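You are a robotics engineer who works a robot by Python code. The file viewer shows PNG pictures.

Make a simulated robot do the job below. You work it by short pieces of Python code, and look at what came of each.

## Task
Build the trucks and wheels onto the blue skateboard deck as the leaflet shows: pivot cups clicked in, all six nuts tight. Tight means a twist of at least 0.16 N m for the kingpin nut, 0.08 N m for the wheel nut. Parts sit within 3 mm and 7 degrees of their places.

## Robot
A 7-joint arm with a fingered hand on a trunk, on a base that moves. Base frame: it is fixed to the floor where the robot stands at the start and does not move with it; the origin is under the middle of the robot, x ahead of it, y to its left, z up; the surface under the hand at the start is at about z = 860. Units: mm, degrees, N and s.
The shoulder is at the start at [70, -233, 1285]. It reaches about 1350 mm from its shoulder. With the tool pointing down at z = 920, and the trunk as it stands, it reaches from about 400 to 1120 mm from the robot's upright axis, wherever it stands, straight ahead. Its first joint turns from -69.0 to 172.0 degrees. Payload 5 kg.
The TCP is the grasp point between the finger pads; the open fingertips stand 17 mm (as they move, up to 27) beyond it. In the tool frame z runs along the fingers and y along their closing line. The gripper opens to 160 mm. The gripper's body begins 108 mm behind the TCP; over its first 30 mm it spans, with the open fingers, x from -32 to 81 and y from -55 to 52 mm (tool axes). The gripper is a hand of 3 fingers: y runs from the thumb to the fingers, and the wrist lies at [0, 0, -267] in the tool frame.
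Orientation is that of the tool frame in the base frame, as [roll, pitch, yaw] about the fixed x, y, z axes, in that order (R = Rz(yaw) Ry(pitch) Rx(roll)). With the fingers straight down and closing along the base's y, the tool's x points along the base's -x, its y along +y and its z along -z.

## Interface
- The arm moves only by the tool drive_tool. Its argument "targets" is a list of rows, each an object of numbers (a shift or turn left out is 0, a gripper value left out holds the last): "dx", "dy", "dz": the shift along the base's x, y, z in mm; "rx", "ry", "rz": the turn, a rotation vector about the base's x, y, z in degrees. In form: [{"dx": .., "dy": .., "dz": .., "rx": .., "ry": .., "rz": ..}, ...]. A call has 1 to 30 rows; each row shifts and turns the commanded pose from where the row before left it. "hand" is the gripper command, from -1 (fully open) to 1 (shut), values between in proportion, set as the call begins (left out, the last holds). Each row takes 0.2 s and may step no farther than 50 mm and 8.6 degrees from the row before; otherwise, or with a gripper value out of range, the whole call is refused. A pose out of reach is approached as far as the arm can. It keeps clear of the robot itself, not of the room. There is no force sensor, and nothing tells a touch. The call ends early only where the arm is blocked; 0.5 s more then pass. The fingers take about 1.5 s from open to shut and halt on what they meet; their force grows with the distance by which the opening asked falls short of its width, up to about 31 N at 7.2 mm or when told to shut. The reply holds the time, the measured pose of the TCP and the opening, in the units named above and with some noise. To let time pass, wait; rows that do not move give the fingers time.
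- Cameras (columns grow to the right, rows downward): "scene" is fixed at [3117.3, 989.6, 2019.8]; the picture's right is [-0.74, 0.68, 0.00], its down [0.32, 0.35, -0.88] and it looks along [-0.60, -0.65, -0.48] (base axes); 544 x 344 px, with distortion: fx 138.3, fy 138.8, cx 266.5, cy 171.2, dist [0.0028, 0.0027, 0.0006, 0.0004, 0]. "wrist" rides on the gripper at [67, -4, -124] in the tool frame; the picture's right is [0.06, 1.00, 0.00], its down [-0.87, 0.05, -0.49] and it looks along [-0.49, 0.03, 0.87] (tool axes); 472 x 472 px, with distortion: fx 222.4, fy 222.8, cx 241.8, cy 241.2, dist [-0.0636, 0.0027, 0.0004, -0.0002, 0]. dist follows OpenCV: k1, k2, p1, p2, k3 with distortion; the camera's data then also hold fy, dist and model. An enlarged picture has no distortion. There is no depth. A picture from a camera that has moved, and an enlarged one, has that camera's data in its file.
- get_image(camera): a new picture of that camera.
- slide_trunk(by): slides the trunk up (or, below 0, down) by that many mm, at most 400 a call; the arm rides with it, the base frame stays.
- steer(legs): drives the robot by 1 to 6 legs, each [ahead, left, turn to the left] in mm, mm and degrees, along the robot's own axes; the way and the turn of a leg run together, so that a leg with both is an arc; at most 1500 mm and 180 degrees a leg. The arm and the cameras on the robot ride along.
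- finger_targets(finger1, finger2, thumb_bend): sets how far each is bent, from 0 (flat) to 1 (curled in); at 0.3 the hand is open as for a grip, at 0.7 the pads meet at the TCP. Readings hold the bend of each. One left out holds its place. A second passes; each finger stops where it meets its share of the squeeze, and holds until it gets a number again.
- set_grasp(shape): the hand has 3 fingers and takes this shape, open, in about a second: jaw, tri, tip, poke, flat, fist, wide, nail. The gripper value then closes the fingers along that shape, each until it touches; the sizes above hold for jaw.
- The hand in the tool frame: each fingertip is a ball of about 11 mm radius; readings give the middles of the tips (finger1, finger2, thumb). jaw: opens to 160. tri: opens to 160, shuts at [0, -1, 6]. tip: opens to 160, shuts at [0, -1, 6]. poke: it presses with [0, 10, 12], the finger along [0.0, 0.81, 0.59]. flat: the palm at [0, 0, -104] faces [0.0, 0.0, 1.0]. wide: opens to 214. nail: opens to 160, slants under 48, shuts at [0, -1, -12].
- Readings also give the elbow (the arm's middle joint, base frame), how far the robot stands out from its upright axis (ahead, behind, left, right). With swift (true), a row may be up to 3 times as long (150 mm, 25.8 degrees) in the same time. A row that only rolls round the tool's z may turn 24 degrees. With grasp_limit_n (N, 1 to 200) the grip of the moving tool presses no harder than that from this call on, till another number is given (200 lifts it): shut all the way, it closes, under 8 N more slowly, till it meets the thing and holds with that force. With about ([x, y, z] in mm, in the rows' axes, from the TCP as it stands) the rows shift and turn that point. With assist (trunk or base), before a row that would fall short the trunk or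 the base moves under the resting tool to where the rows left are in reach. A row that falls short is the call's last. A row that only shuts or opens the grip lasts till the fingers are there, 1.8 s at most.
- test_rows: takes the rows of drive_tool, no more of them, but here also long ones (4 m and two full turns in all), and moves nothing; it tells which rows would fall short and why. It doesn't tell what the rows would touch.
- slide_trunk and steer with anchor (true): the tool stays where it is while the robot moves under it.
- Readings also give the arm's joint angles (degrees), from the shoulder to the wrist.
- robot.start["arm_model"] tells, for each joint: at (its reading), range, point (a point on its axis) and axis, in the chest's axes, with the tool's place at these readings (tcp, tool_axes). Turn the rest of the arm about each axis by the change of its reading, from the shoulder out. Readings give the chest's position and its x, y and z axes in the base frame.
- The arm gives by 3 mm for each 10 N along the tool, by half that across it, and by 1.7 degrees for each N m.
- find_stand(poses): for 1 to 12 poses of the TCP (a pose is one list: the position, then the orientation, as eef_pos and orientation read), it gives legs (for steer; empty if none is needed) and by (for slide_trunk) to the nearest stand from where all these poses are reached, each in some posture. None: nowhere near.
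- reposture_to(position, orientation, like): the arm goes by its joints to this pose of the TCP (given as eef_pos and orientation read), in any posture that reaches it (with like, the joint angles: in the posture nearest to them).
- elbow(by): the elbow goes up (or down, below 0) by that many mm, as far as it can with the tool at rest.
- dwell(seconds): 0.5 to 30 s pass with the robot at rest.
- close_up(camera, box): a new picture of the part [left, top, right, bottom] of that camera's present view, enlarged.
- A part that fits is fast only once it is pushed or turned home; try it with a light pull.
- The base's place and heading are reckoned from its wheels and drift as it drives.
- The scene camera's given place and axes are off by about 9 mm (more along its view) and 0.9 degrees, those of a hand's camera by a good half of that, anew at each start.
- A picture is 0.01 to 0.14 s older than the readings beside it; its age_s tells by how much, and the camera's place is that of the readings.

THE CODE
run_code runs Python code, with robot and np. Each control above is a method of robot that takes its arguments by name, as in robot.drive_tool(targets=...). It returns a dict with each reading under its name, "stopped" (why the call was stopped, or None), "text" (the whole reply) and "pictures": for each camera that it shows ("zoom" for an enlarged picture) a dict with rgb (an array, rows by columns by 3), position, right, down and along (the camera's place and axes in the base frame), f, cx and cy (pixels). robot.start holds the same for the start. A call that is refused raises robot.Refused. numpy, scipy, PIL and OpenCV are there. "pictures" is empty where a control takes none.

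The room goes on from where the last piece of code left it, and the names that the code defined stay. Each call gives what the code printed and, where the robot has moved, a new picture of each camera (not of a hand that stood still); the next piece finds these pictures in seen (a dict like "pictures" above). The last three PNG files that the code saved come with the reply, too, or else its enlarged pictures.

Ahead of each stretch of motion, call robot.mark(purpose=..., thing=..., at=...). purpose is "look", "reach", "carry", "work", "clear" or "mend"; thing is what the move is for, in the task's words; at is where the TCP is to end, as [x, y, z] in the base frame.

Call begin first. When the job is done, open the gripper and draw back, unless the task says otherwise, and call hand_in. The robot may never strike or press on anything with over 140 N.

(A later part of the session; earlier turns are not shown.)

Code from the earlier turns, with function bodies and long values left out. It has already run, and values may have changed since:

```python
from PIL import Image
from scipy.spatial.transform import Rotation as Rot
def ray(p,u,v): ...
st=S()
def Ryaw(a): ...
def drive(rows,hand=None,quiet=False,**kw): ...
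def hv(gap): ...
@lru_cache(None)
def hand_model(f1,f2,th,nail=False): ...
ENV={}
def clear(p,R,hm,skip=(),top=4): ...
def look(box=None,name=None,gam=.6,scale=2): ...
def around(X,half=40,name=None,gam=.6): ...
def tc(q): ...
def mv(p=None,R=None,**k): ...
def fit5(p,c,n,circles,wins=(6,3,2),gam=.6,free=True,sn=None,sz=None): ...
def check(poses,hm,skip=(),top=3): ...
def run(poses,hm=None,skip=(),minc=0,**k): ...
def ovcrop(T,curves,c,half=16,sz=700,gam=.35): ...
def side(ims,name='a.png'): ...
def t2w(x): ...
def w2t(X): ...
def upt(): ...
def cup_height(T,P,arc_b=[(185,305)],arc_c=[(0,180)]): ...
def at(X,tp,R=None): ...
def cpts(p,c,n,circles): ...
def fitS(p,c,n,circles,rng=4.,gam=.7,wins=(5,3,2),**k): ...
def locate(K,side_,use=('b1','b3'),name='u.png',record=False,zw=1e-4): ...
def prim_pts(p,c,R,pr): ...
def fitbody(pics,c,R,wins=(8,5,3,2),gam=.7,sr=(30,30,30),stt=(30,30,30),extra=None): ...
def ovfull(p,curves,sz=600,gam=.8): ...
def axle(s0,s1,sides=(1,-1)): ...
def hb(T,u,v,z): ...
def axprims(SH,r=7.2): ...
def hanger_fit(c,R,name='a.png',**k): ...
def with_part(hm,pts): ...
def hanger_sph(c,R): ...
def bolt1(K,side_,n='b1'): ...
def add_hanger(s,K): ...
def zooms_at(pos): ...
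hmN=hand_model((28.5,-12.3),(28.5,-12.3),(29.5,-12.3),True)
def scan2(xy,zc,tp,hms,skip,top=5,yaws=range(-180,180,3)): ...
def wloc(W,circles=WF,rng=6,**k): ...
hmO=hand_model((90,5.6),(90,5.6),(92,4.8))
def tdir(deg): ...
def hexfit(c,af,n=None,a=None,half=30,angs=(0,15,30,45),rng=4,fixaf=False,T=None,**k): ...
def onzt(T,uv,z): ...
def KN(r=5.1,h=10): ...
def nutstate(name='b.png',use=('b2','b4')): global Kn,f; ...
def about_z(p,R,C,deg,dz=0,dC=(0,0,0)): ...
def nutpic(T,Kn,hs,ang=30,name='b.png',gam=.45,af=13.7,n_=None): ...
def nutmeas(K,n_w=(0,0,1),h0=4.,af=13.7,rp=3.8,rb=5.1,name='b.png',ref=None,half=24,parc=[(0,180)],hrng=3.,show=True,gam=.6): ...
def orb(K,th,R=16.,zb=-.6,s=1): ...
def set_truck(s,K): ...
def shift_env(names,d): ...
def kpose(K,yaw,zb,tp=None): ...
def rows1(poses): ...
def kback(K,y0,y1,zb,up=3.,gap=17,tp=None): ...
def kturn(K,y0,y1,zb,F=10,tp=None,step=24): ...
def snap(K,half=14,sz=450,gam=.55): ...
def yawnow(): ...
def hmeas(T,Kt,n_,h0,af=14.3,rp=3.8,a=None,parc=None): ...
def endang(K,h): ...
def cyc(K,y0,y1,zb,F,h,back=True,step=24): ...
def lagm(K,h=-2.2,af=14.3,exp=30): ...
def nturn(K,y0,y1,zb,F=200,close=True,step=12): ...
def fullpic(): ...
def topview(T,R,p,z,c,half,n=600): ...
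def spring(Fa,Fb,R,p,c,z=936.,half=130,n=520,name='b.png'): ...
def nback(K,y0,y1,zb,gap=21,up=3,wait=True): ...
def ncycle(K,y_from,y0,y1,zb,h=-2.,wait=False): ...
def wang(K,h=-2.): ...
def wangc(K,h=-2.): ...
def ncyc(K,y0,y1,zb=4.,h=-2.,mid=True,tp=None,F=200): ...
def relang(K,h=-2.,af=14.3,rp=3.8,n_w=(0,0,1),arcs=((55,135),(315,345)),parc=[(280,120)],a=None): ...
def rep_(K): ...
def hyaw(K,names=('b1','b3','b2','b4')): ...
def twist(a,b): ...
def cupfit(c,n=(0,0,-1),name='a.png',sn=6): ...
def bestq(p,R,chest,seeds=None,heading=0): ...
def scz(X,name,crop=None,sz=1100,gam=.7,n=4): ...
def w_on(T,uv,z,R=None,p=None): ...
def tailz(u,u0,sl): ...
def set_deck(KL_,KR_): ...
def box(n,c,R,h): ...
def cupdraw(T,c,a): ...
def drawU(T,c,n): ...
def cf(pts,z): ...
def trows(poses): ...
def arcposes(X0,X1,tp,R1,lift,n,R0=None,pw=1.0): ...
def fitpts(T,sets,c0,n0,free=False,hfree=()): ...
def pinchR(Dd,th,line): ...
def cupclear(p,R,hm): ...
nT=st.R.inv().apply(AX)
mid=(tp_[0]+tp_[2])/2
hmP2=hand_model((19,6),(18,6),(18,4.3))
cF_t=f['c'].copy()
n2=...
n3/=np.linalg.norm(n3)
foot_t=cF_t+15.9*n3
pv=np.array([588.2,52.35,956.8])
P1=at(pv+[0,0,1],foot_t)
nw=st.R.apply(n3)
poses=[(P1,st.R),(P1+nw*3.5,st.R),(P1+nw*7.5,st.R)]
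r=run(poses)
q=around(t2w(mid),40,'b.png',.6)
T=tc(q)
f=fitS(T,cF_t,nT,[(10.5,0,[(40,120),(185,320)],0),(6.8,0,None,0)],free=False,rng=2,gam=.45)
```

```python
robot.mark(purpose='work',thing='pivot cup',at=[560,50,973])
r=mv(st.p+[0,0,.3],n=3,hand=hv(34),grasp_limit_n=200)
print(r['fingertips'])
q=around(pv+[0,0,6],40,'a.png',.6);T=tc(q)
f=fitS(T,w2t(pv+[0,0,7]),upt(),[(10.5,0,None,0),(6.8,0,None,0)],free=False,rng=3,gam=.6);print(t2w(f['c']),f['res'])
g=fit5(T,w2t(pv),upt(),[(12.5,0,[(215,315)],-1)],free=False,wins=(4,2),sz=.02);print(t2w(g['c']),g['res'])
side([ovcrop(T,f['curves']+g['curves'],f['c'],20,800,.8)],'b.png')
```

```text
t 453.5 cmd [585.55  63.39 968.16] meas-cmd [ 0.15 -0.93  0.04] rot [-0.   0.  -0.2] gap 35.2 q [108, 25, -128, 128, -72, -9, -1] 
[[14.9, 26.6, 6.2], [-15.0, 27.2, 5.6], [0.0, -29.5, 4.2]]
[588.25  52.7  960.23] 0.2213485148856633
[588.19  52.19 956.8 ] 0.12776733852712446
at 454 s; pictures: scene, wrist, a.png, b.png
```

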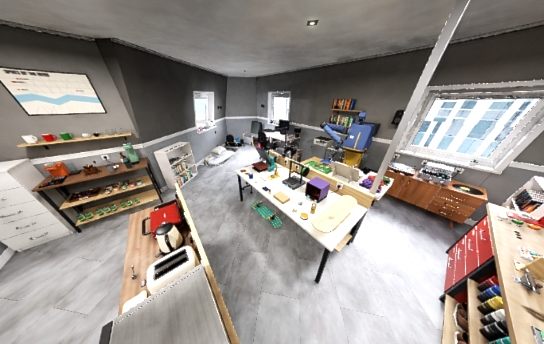

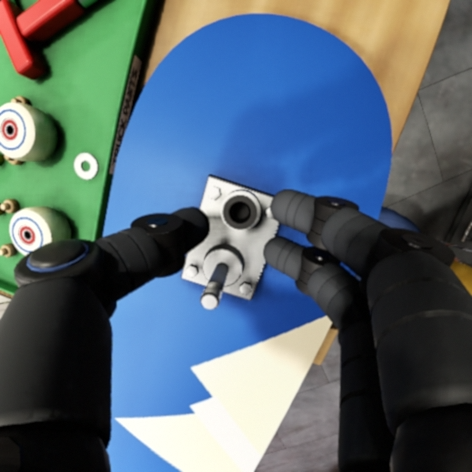

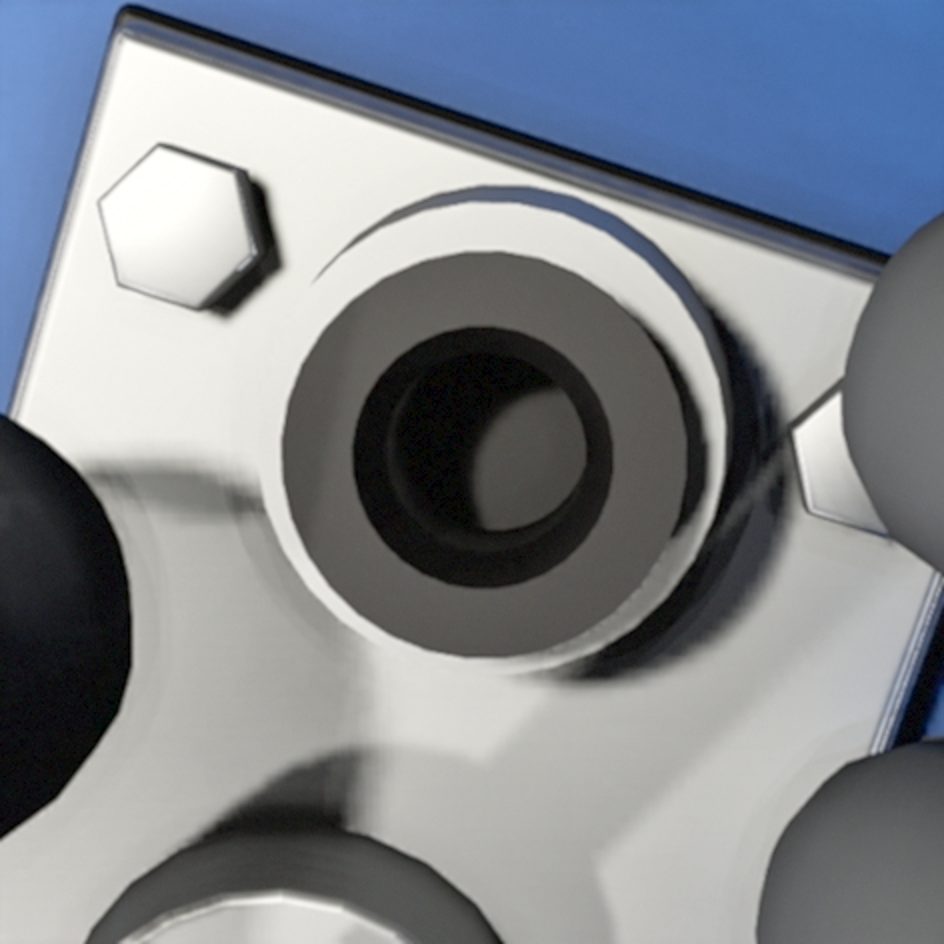

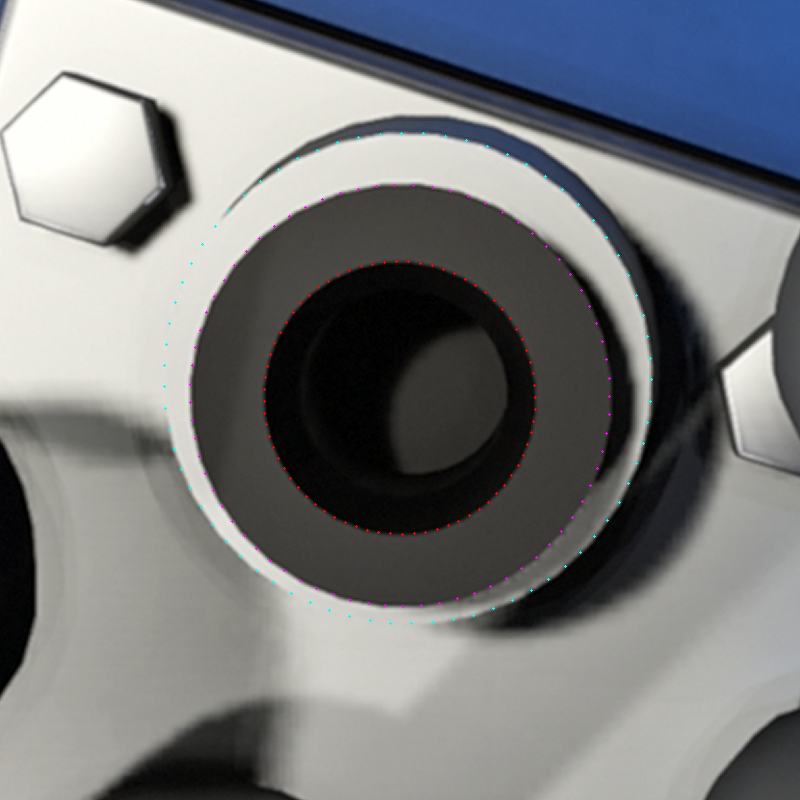

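```python
print(ENV['post1'],ENV['deck'])
thT=np.array([0,-29,4.4]);R6=Ryaw(92)
Pc=at([588.2,52.4,969.3],thT,R6)
hm34=hand_model((27,6),(27,6),(29,4.4))
poses=[(st.p+[0,0,7],Rot.from_rotvec((R6*st.R.inv()).as_rotvec()*.25)*st.R),((st.p+Pc)/2+[0,0,12],Rot.from_rotvec((R6*st.R.inv()).as_rotvec()*.62)*st.R),(Pc+[0,0,7],R6),(Pc+[0,0,1],R6),(Pc+[0,0,-4],R6),(Pc+[0,0,-8.5],R6),(Pc+[0,0,-8.5],R6)]
print(np.degrees((R6*st.R.inv()).magnitude()),check(poses[:3],hm34),check(poses,hm34,skip=('pivR',)))
robot.mark(purpose='work',thing='pivot cup',at=Pc.tolist())
r=run(poses,hm34,skip=('pivR',),minc=-1)
print(r['fingertips'])
q=look();Image.fromarray((255*(q['rgb']/255.)**.7).astype(np.uint8)).resize((944,944),Image.BICUBIC).save('a.png')
scz([600,200,930],'c.png')
```

```text
('cyl', array([902. ,  87.5]), 10, 867.8, 896) ('box', array([607.7, 275.7, 930. ]), array([[ 1.  ,  0.09,  0.  ],
       [-0.09,  1.  ,  0.  ],
       [ 0.  ,  0.  ,  1.  ]]), array([103.  , 267.58,   6.5 ]))
17.514815284679482 [(2.8, 'plateR', 'f22', 0), (5.3, 'pivR', 'th2', 2), (11.8, 'deck', 'f22', 0)] [(2.8, 'plateR', 'f22', 0), (11.7, 'deck', 'f12', 5), (16.0, 'bossR', 'th2', 0)]
clear [(2.8, 'plateR', 'f22', 0), (11.7, 'deck', 'f12', 5), (16.0, 'bossR', 'th2', 0)] 7
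t 455.4 cmd [559.22  51.39 965.2 ] meas-cmd [2.13 1.44 9.07] rot [-0.02 -1.39 -0.65] gap 35.1 q [108, 40, -126, 130, -63, -6, -6] 
[[14.9, 26.6, 6.2], [-15.3, 28.3, 6.3], [-0.3, -26.3, 4.2]]
at 455 s; pictures: scene, wrist, a.png, c.png
```

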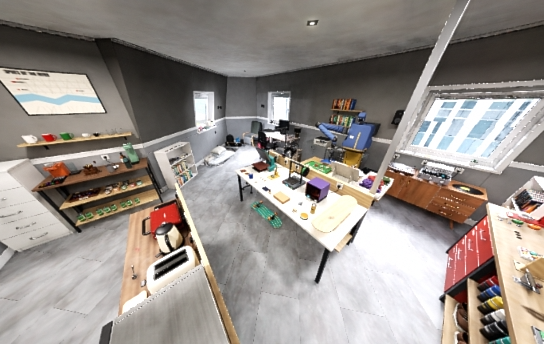

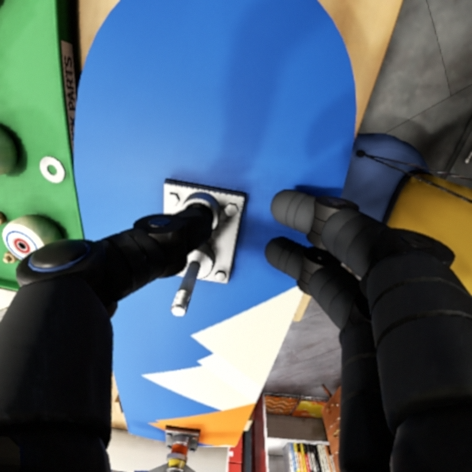

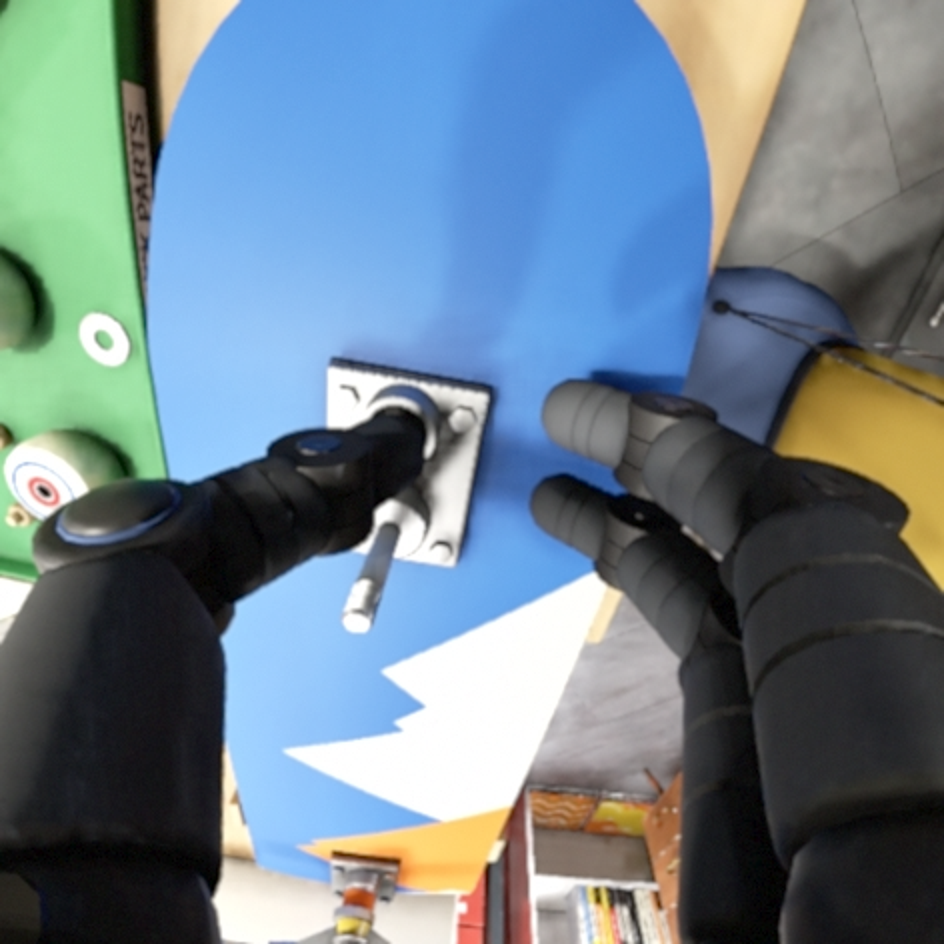

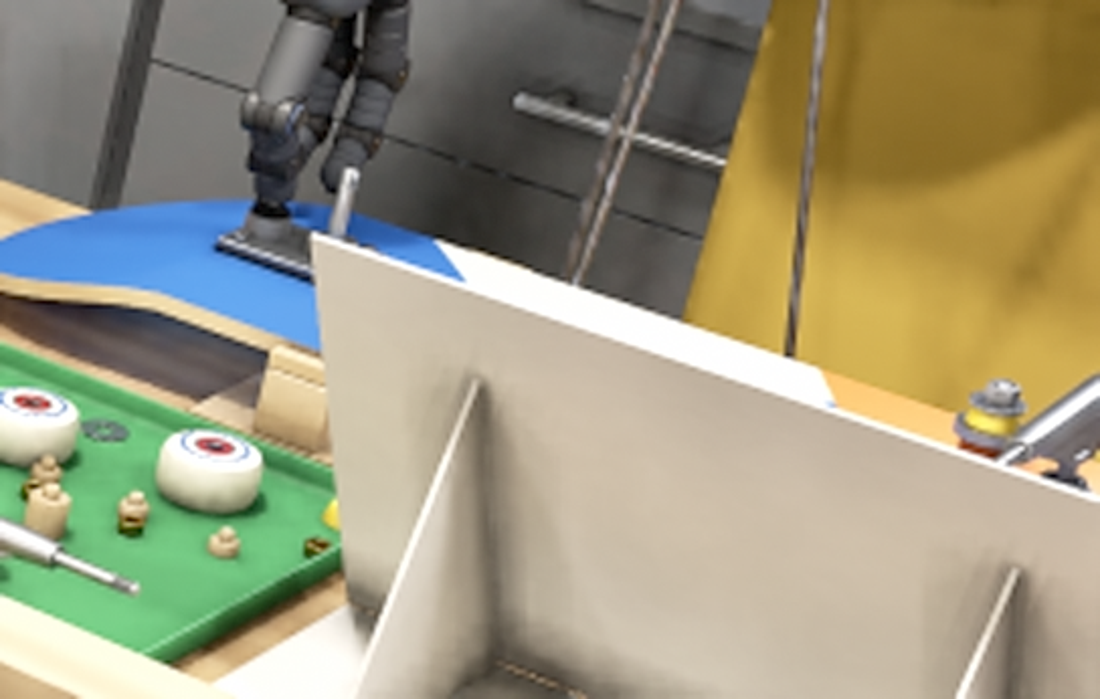

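```python
Pn=at([588.2,52.4,957.2],[0.4,-0.8,-2.5],R6)
robot.mark(purpose='work',thing='pivot cup',at=Pn.tolist())
r=run([(st.p+[0,0,14],R6),(st.p+[8,0,24],R6),(Pn+[-4,0,33],R6),(Pn+[0,0,30],R6)])
g,f=cup_height(tc(around(pv,40)),pv,arc_b=[(215,315)],arc_c=None)
print(clear(st.p,st.R,hmO),clear(Pn,R6,hmN,skip=('pivR',)))
```

```text
t 456.8 cmd [587.39  52.77 984.7 ] meas-cmd [ 0.99 -0.64  0.3 ] rot [ 0.07  0.11 -0.39] gap 35.1 q [109, 39, -125, 127, -64, -2, -9] 
boss [588.4   51.62 956.8 ] 0.1 cup [588.36  52.05 958.6 ] 0.32 height if coaxial 2.85
[(31.6, 'deck', 'f12'), (35.7, 'tailR0', 'f12'), (57.6, 'plateR', 'f12'), (57.7, 'tailR1', 'f12')] [(10.0, 'plateR', 'f12'), (19.5, 'deck', 'f12'), (22.2, 'bossR', 'f22'), (27.3, 'kingR', 'f22')]
at 457 s; pictures: scene, wrist, a.png
```

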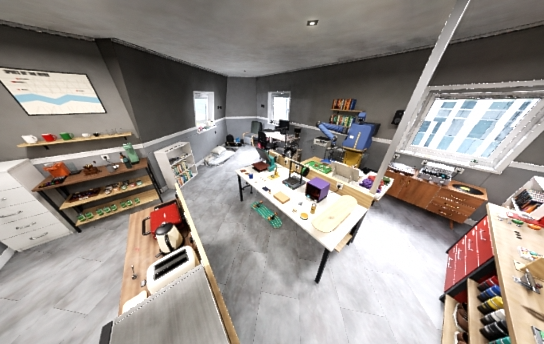

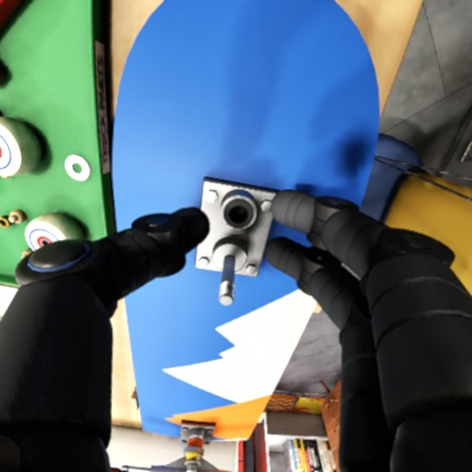

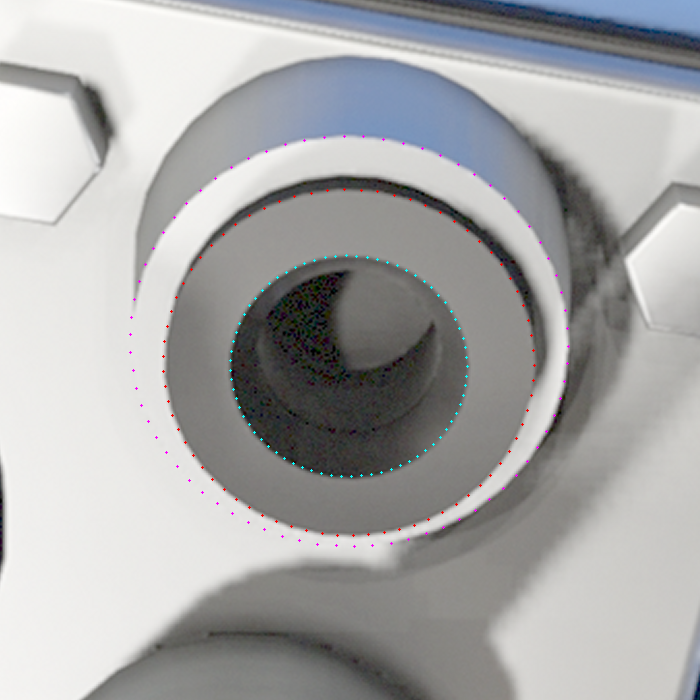

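```python
r=robot.set_grasp(shape='nail');st.last=r;print(r['clock'])
Pn=at([588.4,51.8,957.2],[0.4,-0.8,-2.5],R6)
poses=[(st.p+(Pn-st.p)*u,R6) for u in (.02,.06,.12,.2,.3,.4,.5,.6,.7,.78)]
r=run(poses,hand=hv(30))
print(r['fingertips'])
g,f=cup_height(tc(around(pv,40)),pv,arc_b=[(215,315)],arc_c=None)
```

```text
457.7
t 462.3 cmd [587.54  52.3  961.3 ] meas-cmd [ 0.74 -0.11 -0.39] rot [-0.09  0.13 -0.44] gap 30.5 q [106, 39, -126, 126, -63, -4, -10] 
[[15.2, 25.7, -11.2], [-15.1, 26.3, -11.5], [-0.2, -26.8, -13.1]]
boss [588.39  51.1  956.8 ] 0.1 cup [588.36  51.39 959.1 ] 0.37 height if coaxial 2.90
at 462 s; pictures: scene, wrist, a.png
```

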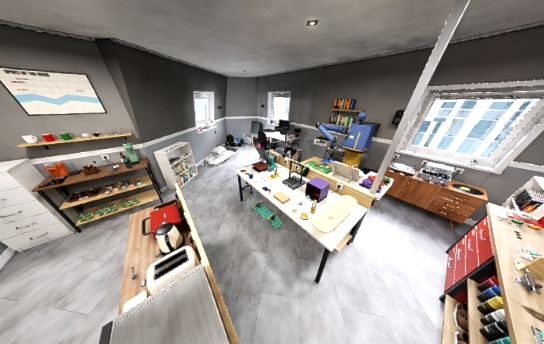

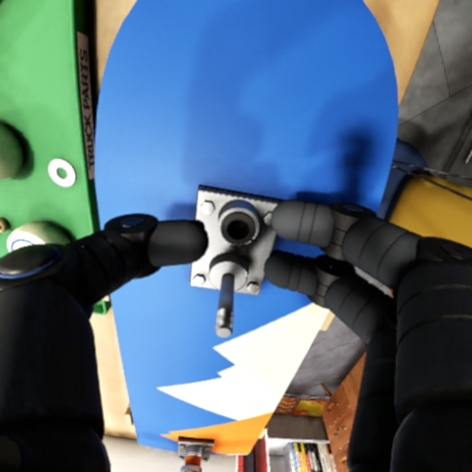

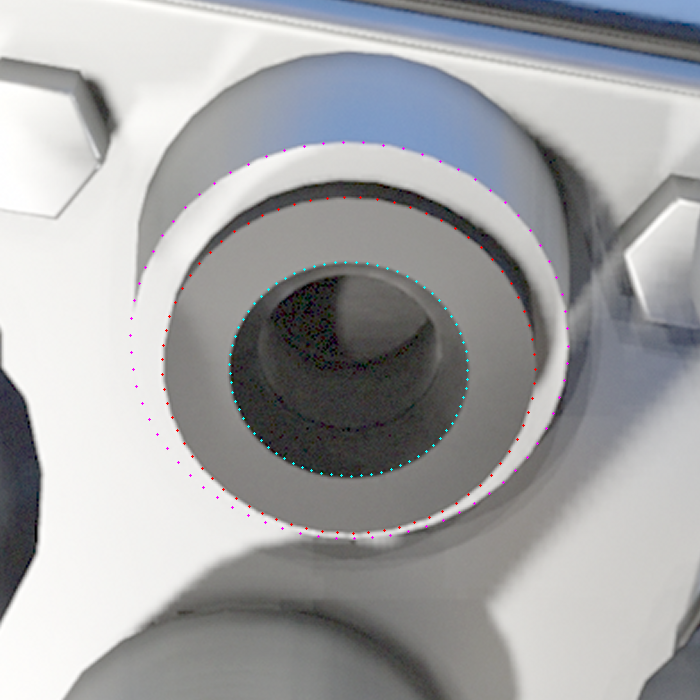

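```python
Pn=at([588.4,51.4,957.2],[0.4,-0.8,-2.5],R6)
r=mv(Pn,n=2)
r=drive([{}],hand=hv(2),grasp_limit_n=3,quiet=True);look();print(r['clock'],r['fingertips'],r['finger_gap'],st.m-st.p)
q=around(pv,40,'b.png',.6)
r=mv(Pn+[0,0,4],n=2);print(r['fingertips'])
q=around(pv,40,'c.png',.6);T=tc(q)
g=fit5(T,w2t([588.4,51.1,956.8]),upt(),[(12.5,0,[(245,295)],-1)],free=False,wins=(6,3,2),sz=.02);print(t2w(g['c']))
f=fit5(T,w2t([588.4,51.4,959.1]),upt(),[(6.7,0,[(200,340)],1),(10.5,0,[(245,295)],0)],free=False,gam=.35,wins=(6,3,2));print(t2w(f['c']))
```

```text
t 463.1 cmd [587.59  51.77 954.7 ] meas-cmd [ 0.12 -0.72  0.94] rot [-0.06  0.09 -0.37] gap 30.5 q [106, 39, -126, 126, -62, -4, -10] 
464.8 [[15.0, 9.6, -10.7], [-14.4, 11.0, -11.4], [0.1, -18.5, -11.8]] 3.4 [1.18 0.9  0.3 ]
t 465.6 cmd [587.59  51.77 958.7 ] meas-cmd [0.18 0.41 0.01] rot [ 0.    0.01 -0.36] gap 2.9 q [106, 39, -126, 126, -63, -4, -10] 
[[15.0, 9.6, -10.7], [-14.4, 11.0, -11.4], [0.1, -18.5, -11.8]]
[588.37  51.01 956.8 ]
[587.76  53.81 952.68]
at 466 s; pictures: scene, wrist, b.png, c.png
```

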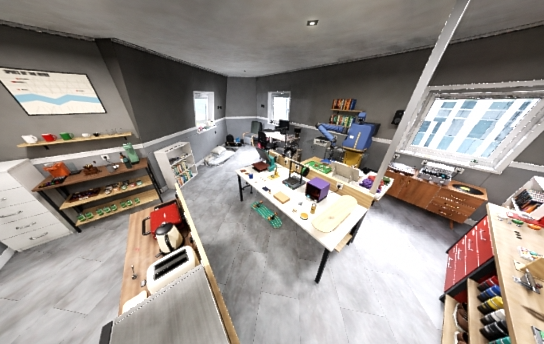

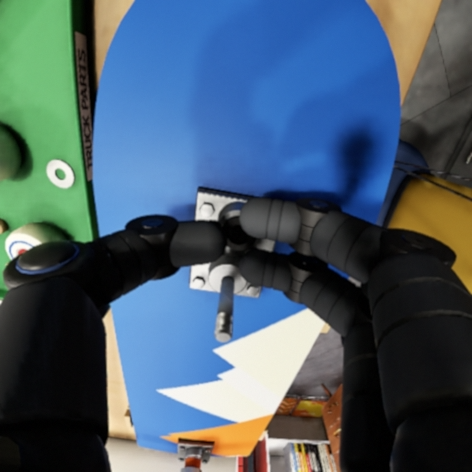

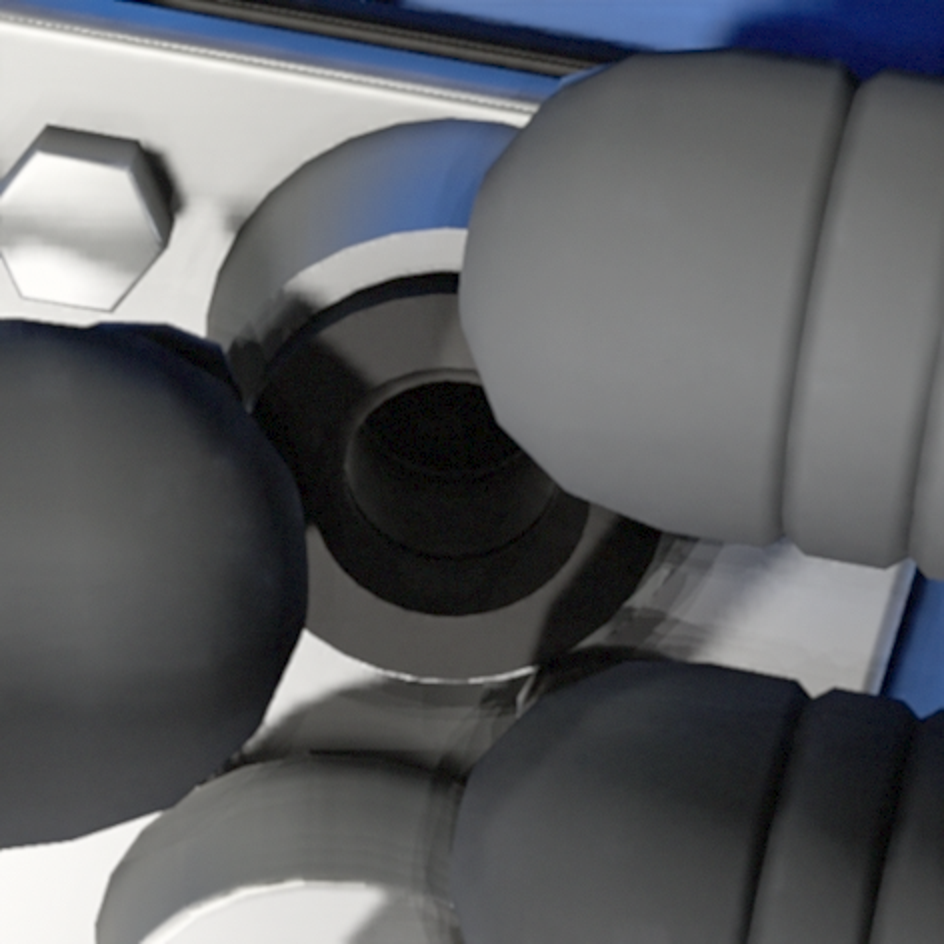

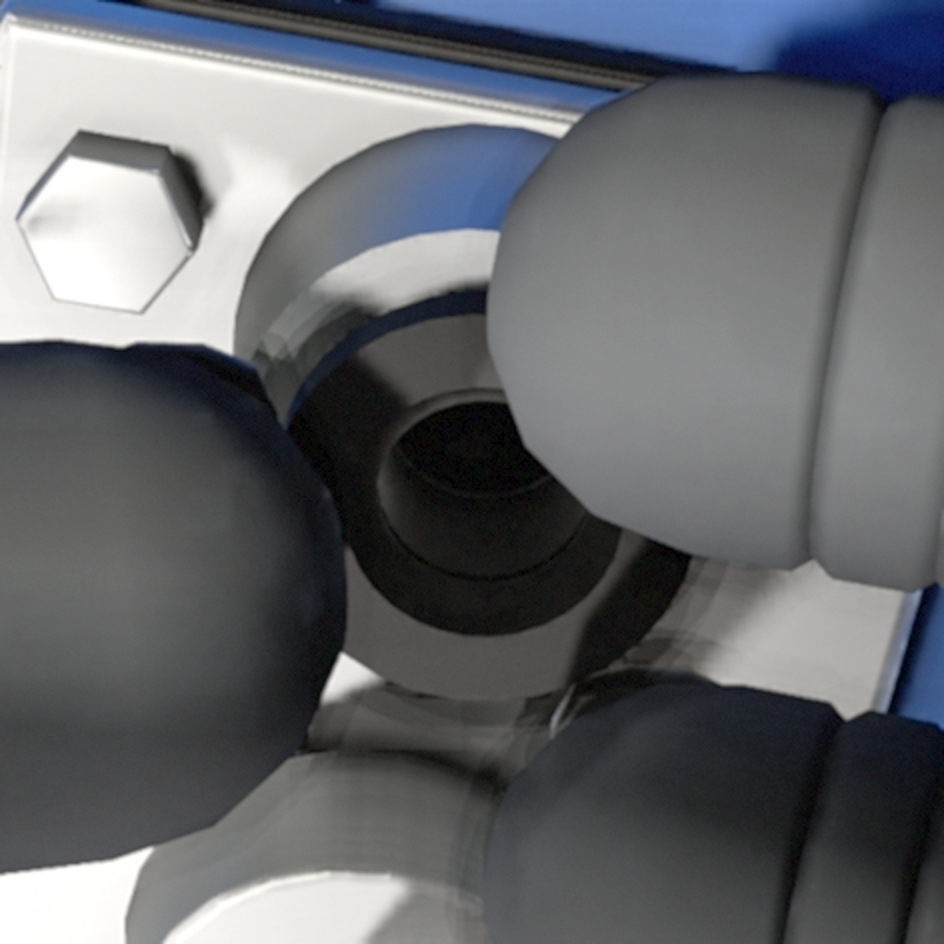

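```python
robot.mark(purpose='mend',thing='pivot cup',at=st.p.tolist())
r=drive([{}],hand=hv(28),grasp_limit_n=200,quiet=True);look();print(r['clock'],r['fingertips'],r['finger_gap'],st.m-st.p)
q=around(pv,25,'b.png',.6);Tfree=T=tc(q);Pfree=(st.p.copy(),st.R)
g,f=cup_height(T,pv,arc_b=[(215,315)],arc_c=None)
```

```text
466.8 [[15.1, 24.7, -12.2], [-14.8, 24.9, -12.2], [0.1, -26.6, -12.6]] 25.7 [ 0.04  0.02 -0.28]
boss [588.57  51.54 956.8 ] 0.19 cup [588.81  51.31 961.4 ] 0.22 height if coaxial 4.14
at 467 s; pictures: scene, wrist, b.png, a.png
```

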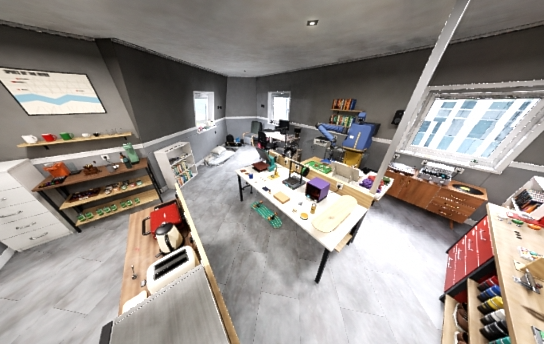

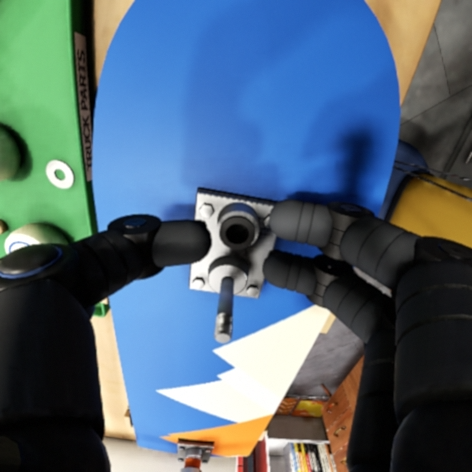

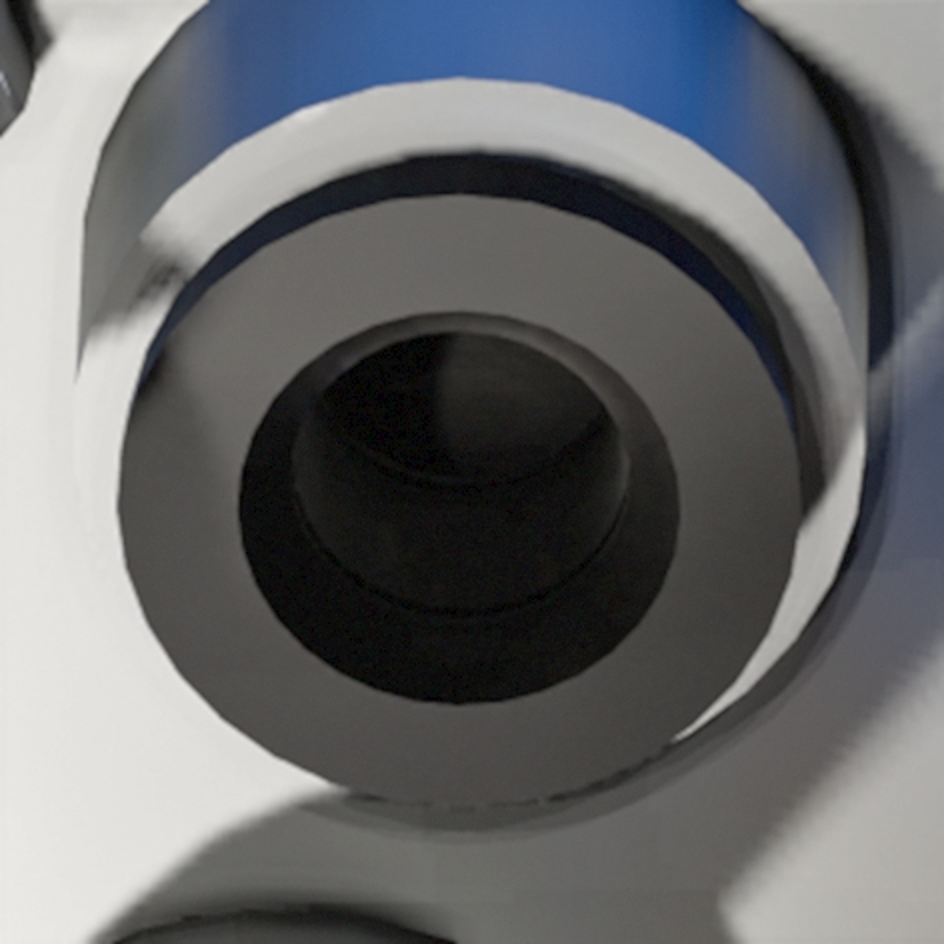

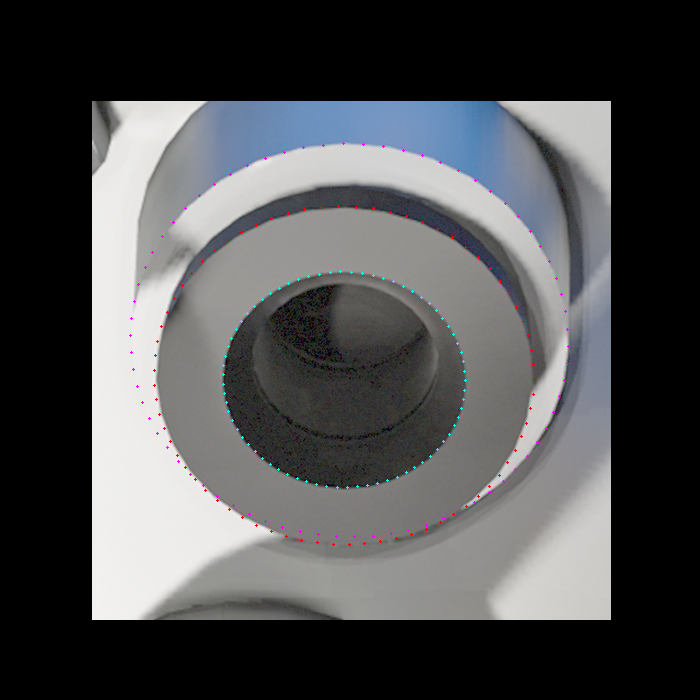

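```python
Pn=at([588.7,51.5,958.4],[0.4,-0.8,-2.5],R6)
robot.mark(purpose='mend',thing='pivot cup',at=Pn.tolist())
r=mv(Pn,n=1)
r=drive([{}],hand=hv(2),grasp_limit_n=3,quiet=True);look();print(r['clock'],r['fingertips'],r['finger_gap'],st.m-st.p)
r=mv(Pn+[0,0,15],n=2);print(r['fingertips'])
q=around(pv+[0,0,12],40,'c.png',.6);T=tc(q)
scz(pv,'b.png',crop=80)
```

```text
t 467.5 cmd [587.89  51.87 955.9 ] meas-cmd [ 0.43 -1.03 -0.36] rot [-0.15  0.18 -0.38] gap 25.7 q [106, 39, -126, 126, -63, -4, -10] 
469.0 [[15.2, 10.1, -11.9], [-15.3, 11.1, -12.2], [-0.3, -19.1, -13.0]] 5.1 [ 0.24 -0.72 -0.46]
t 469.9 cmd [587.89  51.87 970.9 ] meas-cmd [0.61 0.49 0.4 ] rot [-0.01  0.09 -0.46] gap 3.2 q [108, 39, -126, 126, -63, -3, -10] 
[[14.9, 9.4, -11.1], [-15.1, 11.3, -11.2], [0.1, -17.9, -13.1]]
at 470 s; pictures: scene, wrist, c.png, b.png
```

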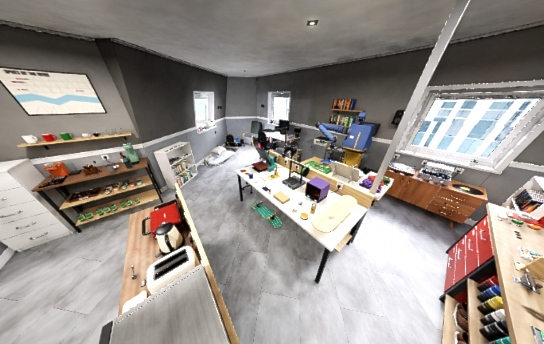

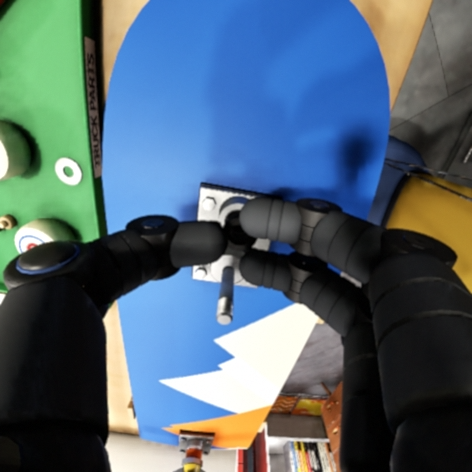

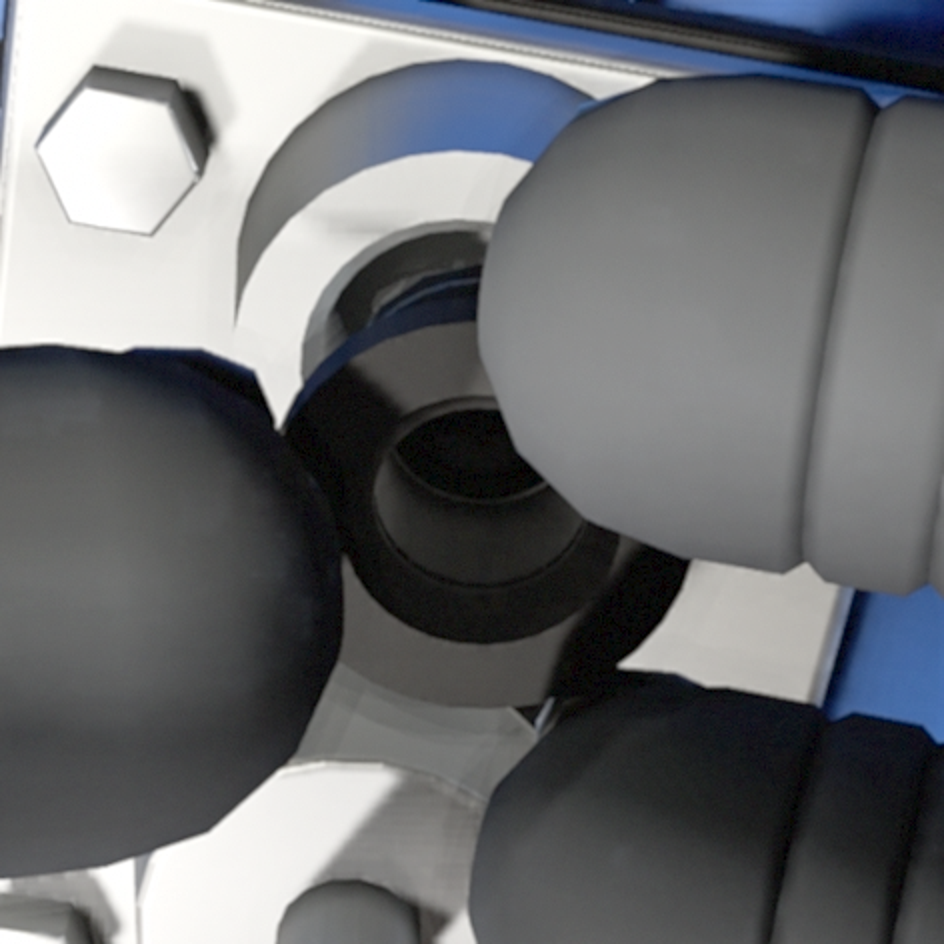

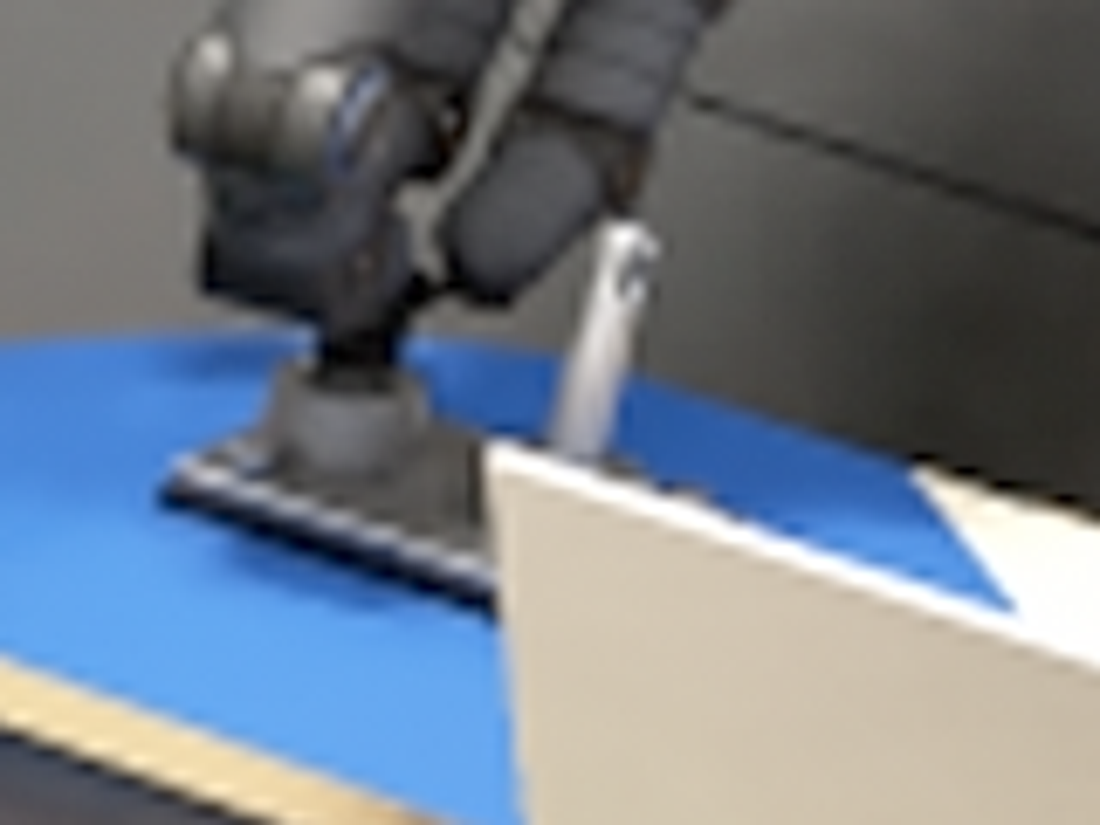

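```python
robot.mark(purpose='work',thing='pivot cup',at=Pn.tolist())
r=run([(Pn+[0,0,10],R6),(Pn+[0,0,4],R6),(Pn+[0,0,0],R6)])
r=run([(Pn,R6),(Pn+[0,0,2],R6),(Pn+[0,0,6],R6)],hand=hv(12),grasp_limit_n=200);print(r['fingertips'])
q=around(pv,40,'b.png',.6);T=tc(q)
r=drive([{}],hand=1,quiet=True);look();print(r['clock'],r['fingertips'],st.m-st.p)
q=around(pv,40,'c.png',.6)
```

```text
t 470.8 cmd [587.89  51.87 955.9 ] meas-cmd [0.22 0.   1.41] rot [-0.    0.09 -0.46] gap 3.2 q [106, 39, -126, 126, -62, -4, -10] 
t 472.3 cmd [587.89  51.87 961.9 ] meas-cmd [0.17 1.01 0.52] rot [ 0.01  0.1  -0.35] gap 10.2 q [107, 39, -126, 126, -63, -4, -10] 
[[14.1, 17.7, -11.0], [-15.1, 16.2, -10.2], [0.2, -17.9, -13.3]]
473.4 [[14.9, 4.2, -15.3], [-14.9, 3.7, -13.5], [0.3, -4.8, -16.2]] [0.38 0.54 0.13]
at 476 s; pictures: scene, wrist, b.png, c.png
```

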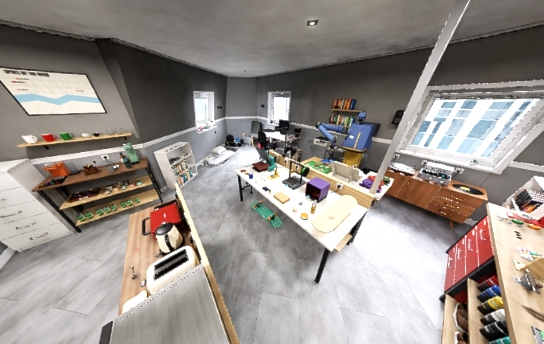

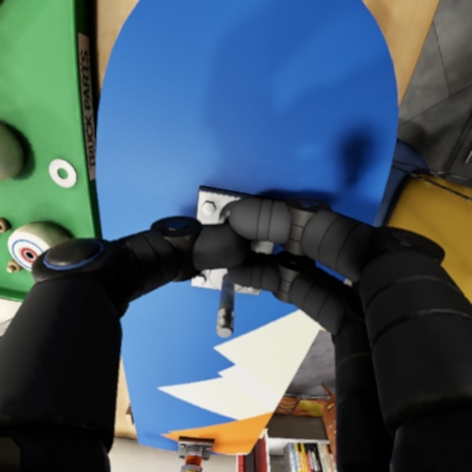

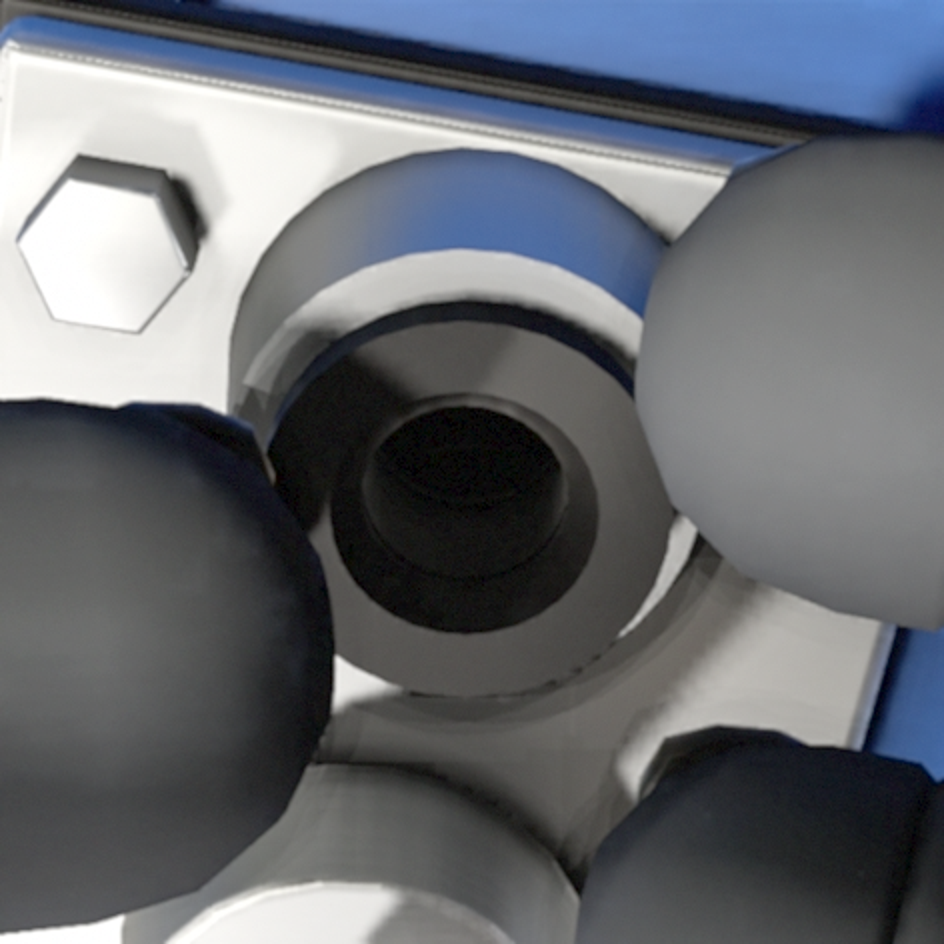

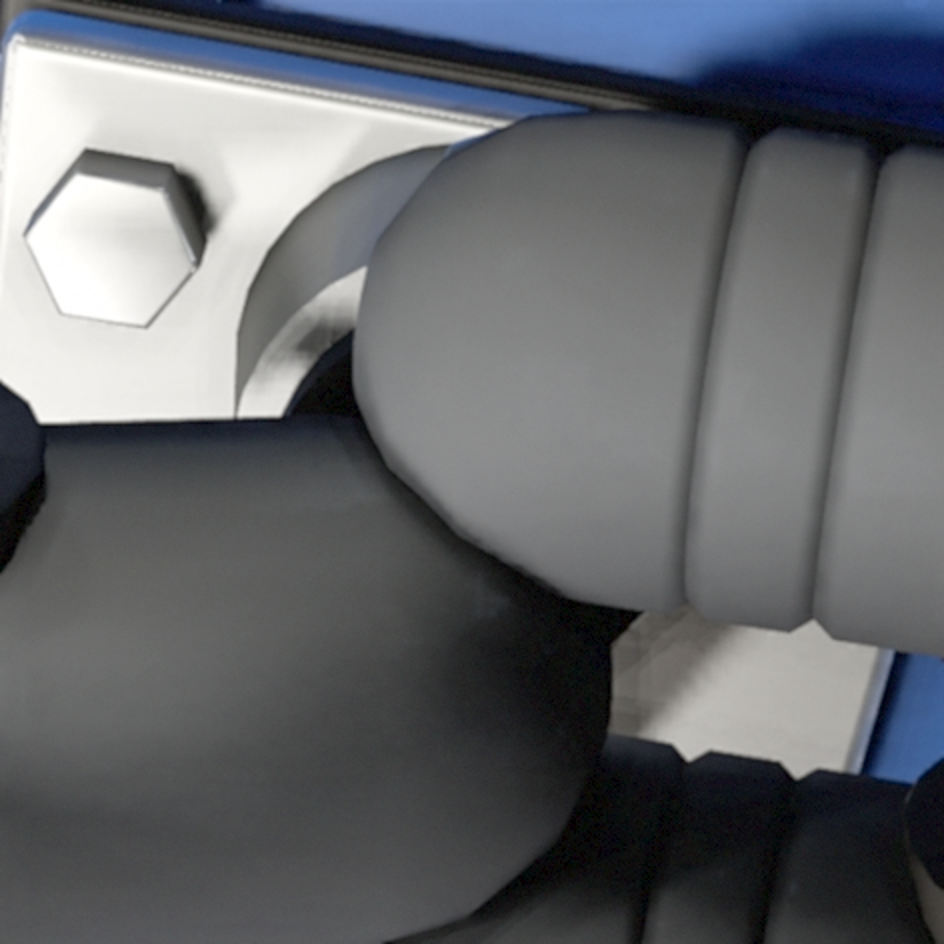

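```python
r=run([(np.r_[Pn[:2],z],R6) for z in (957,952.5,948,946.5)]);print(r['fingertips'])
scz([600,200,930],'c.png')
```

```text
t 479.8 cmd [587.89  51.87 946.5 ] meas-cmd [-0.28  0.98  5.2 ] rot [ 0.08  0.09 -0.37] gap 0.0 q [103, 40, -122, 125, -65, -5, -11] 
[[14.9, 4.2, -15.3], [-15.5, 4.0, -14.4], [-0.4, -4.1, -16.4]]
at 480 s; pictures: scene, wrist, c.png
```

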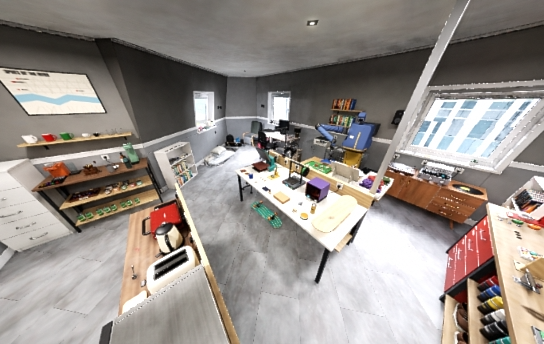

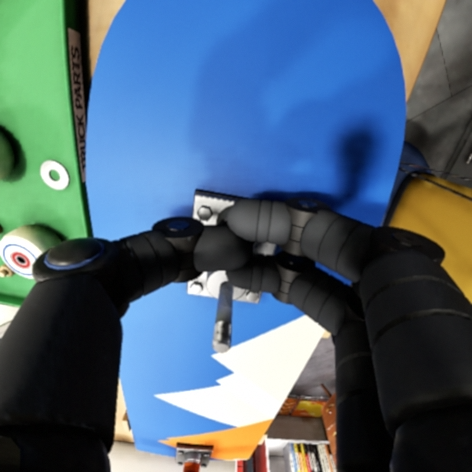

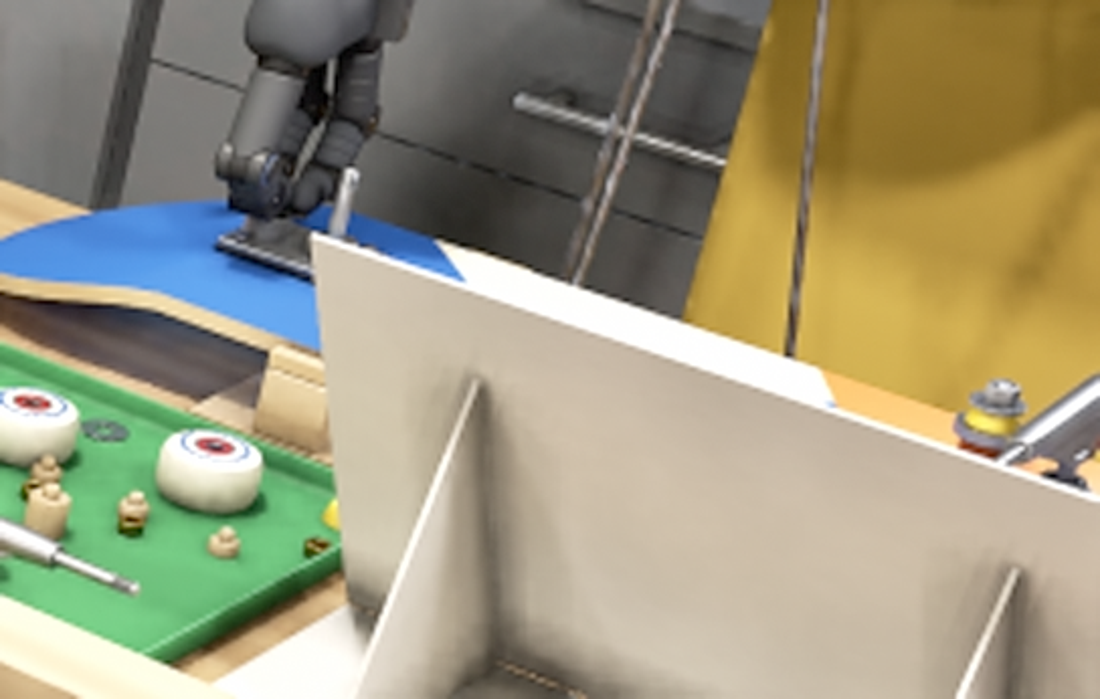

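```python
r=run([(np.r_[Pn[:2],z],R6) for z in (943,941)]);print(r['fingertips'])
r=run([(np.r_[Pn[:2],z],R6) for z in (950,959)])
r=drive([{}],hand=hv(24),quiet=True);look();print(r['clock'],r['fingertips'],st.m-st.p)
q=around(pv,25,'b.png',.6);Tseat=T=tc(q);Pseat=(st.p.copy(),st.R)
g,f=cup_height(T,pv,arc_b=[(215,315)],arc_c=None)
```

```text
t 480.7 cmd [587.89  51.87 941.  ] meas-cmd [-0.75  0.64 10.53] rot [ 0.11 -0.01 -0.38] gap 0.0 q [103, 40, -122, 125, -65, -5, -11] 
[[15.0, 3.7, -15.4], [-15.3, 3.3, -15.3], [-1.0, -3.7, -17.4]]
t 481.6 cmd [587.89  51.87 959.  ] meas-cmd [ 1.8   1.16 -0.56] rot [-0.06  0.13 -0.34] gap 0.0 q [104, 40, -122, 126, -66, -4, -10] 
483.8 [[14.0, 21.2, -11.7], [-14.9, 22.1, -11.8], [1.1, -24.1, -13.0]] [ 1.73  1.15 -0.57]
boss [588.71  51.88 956.8 ] 0.19 cup [588.71  51.77 960.  ] 0.33 height if coaxial 2.99
at 484 s; pictures: scene, wrist, b.png, a.png
```

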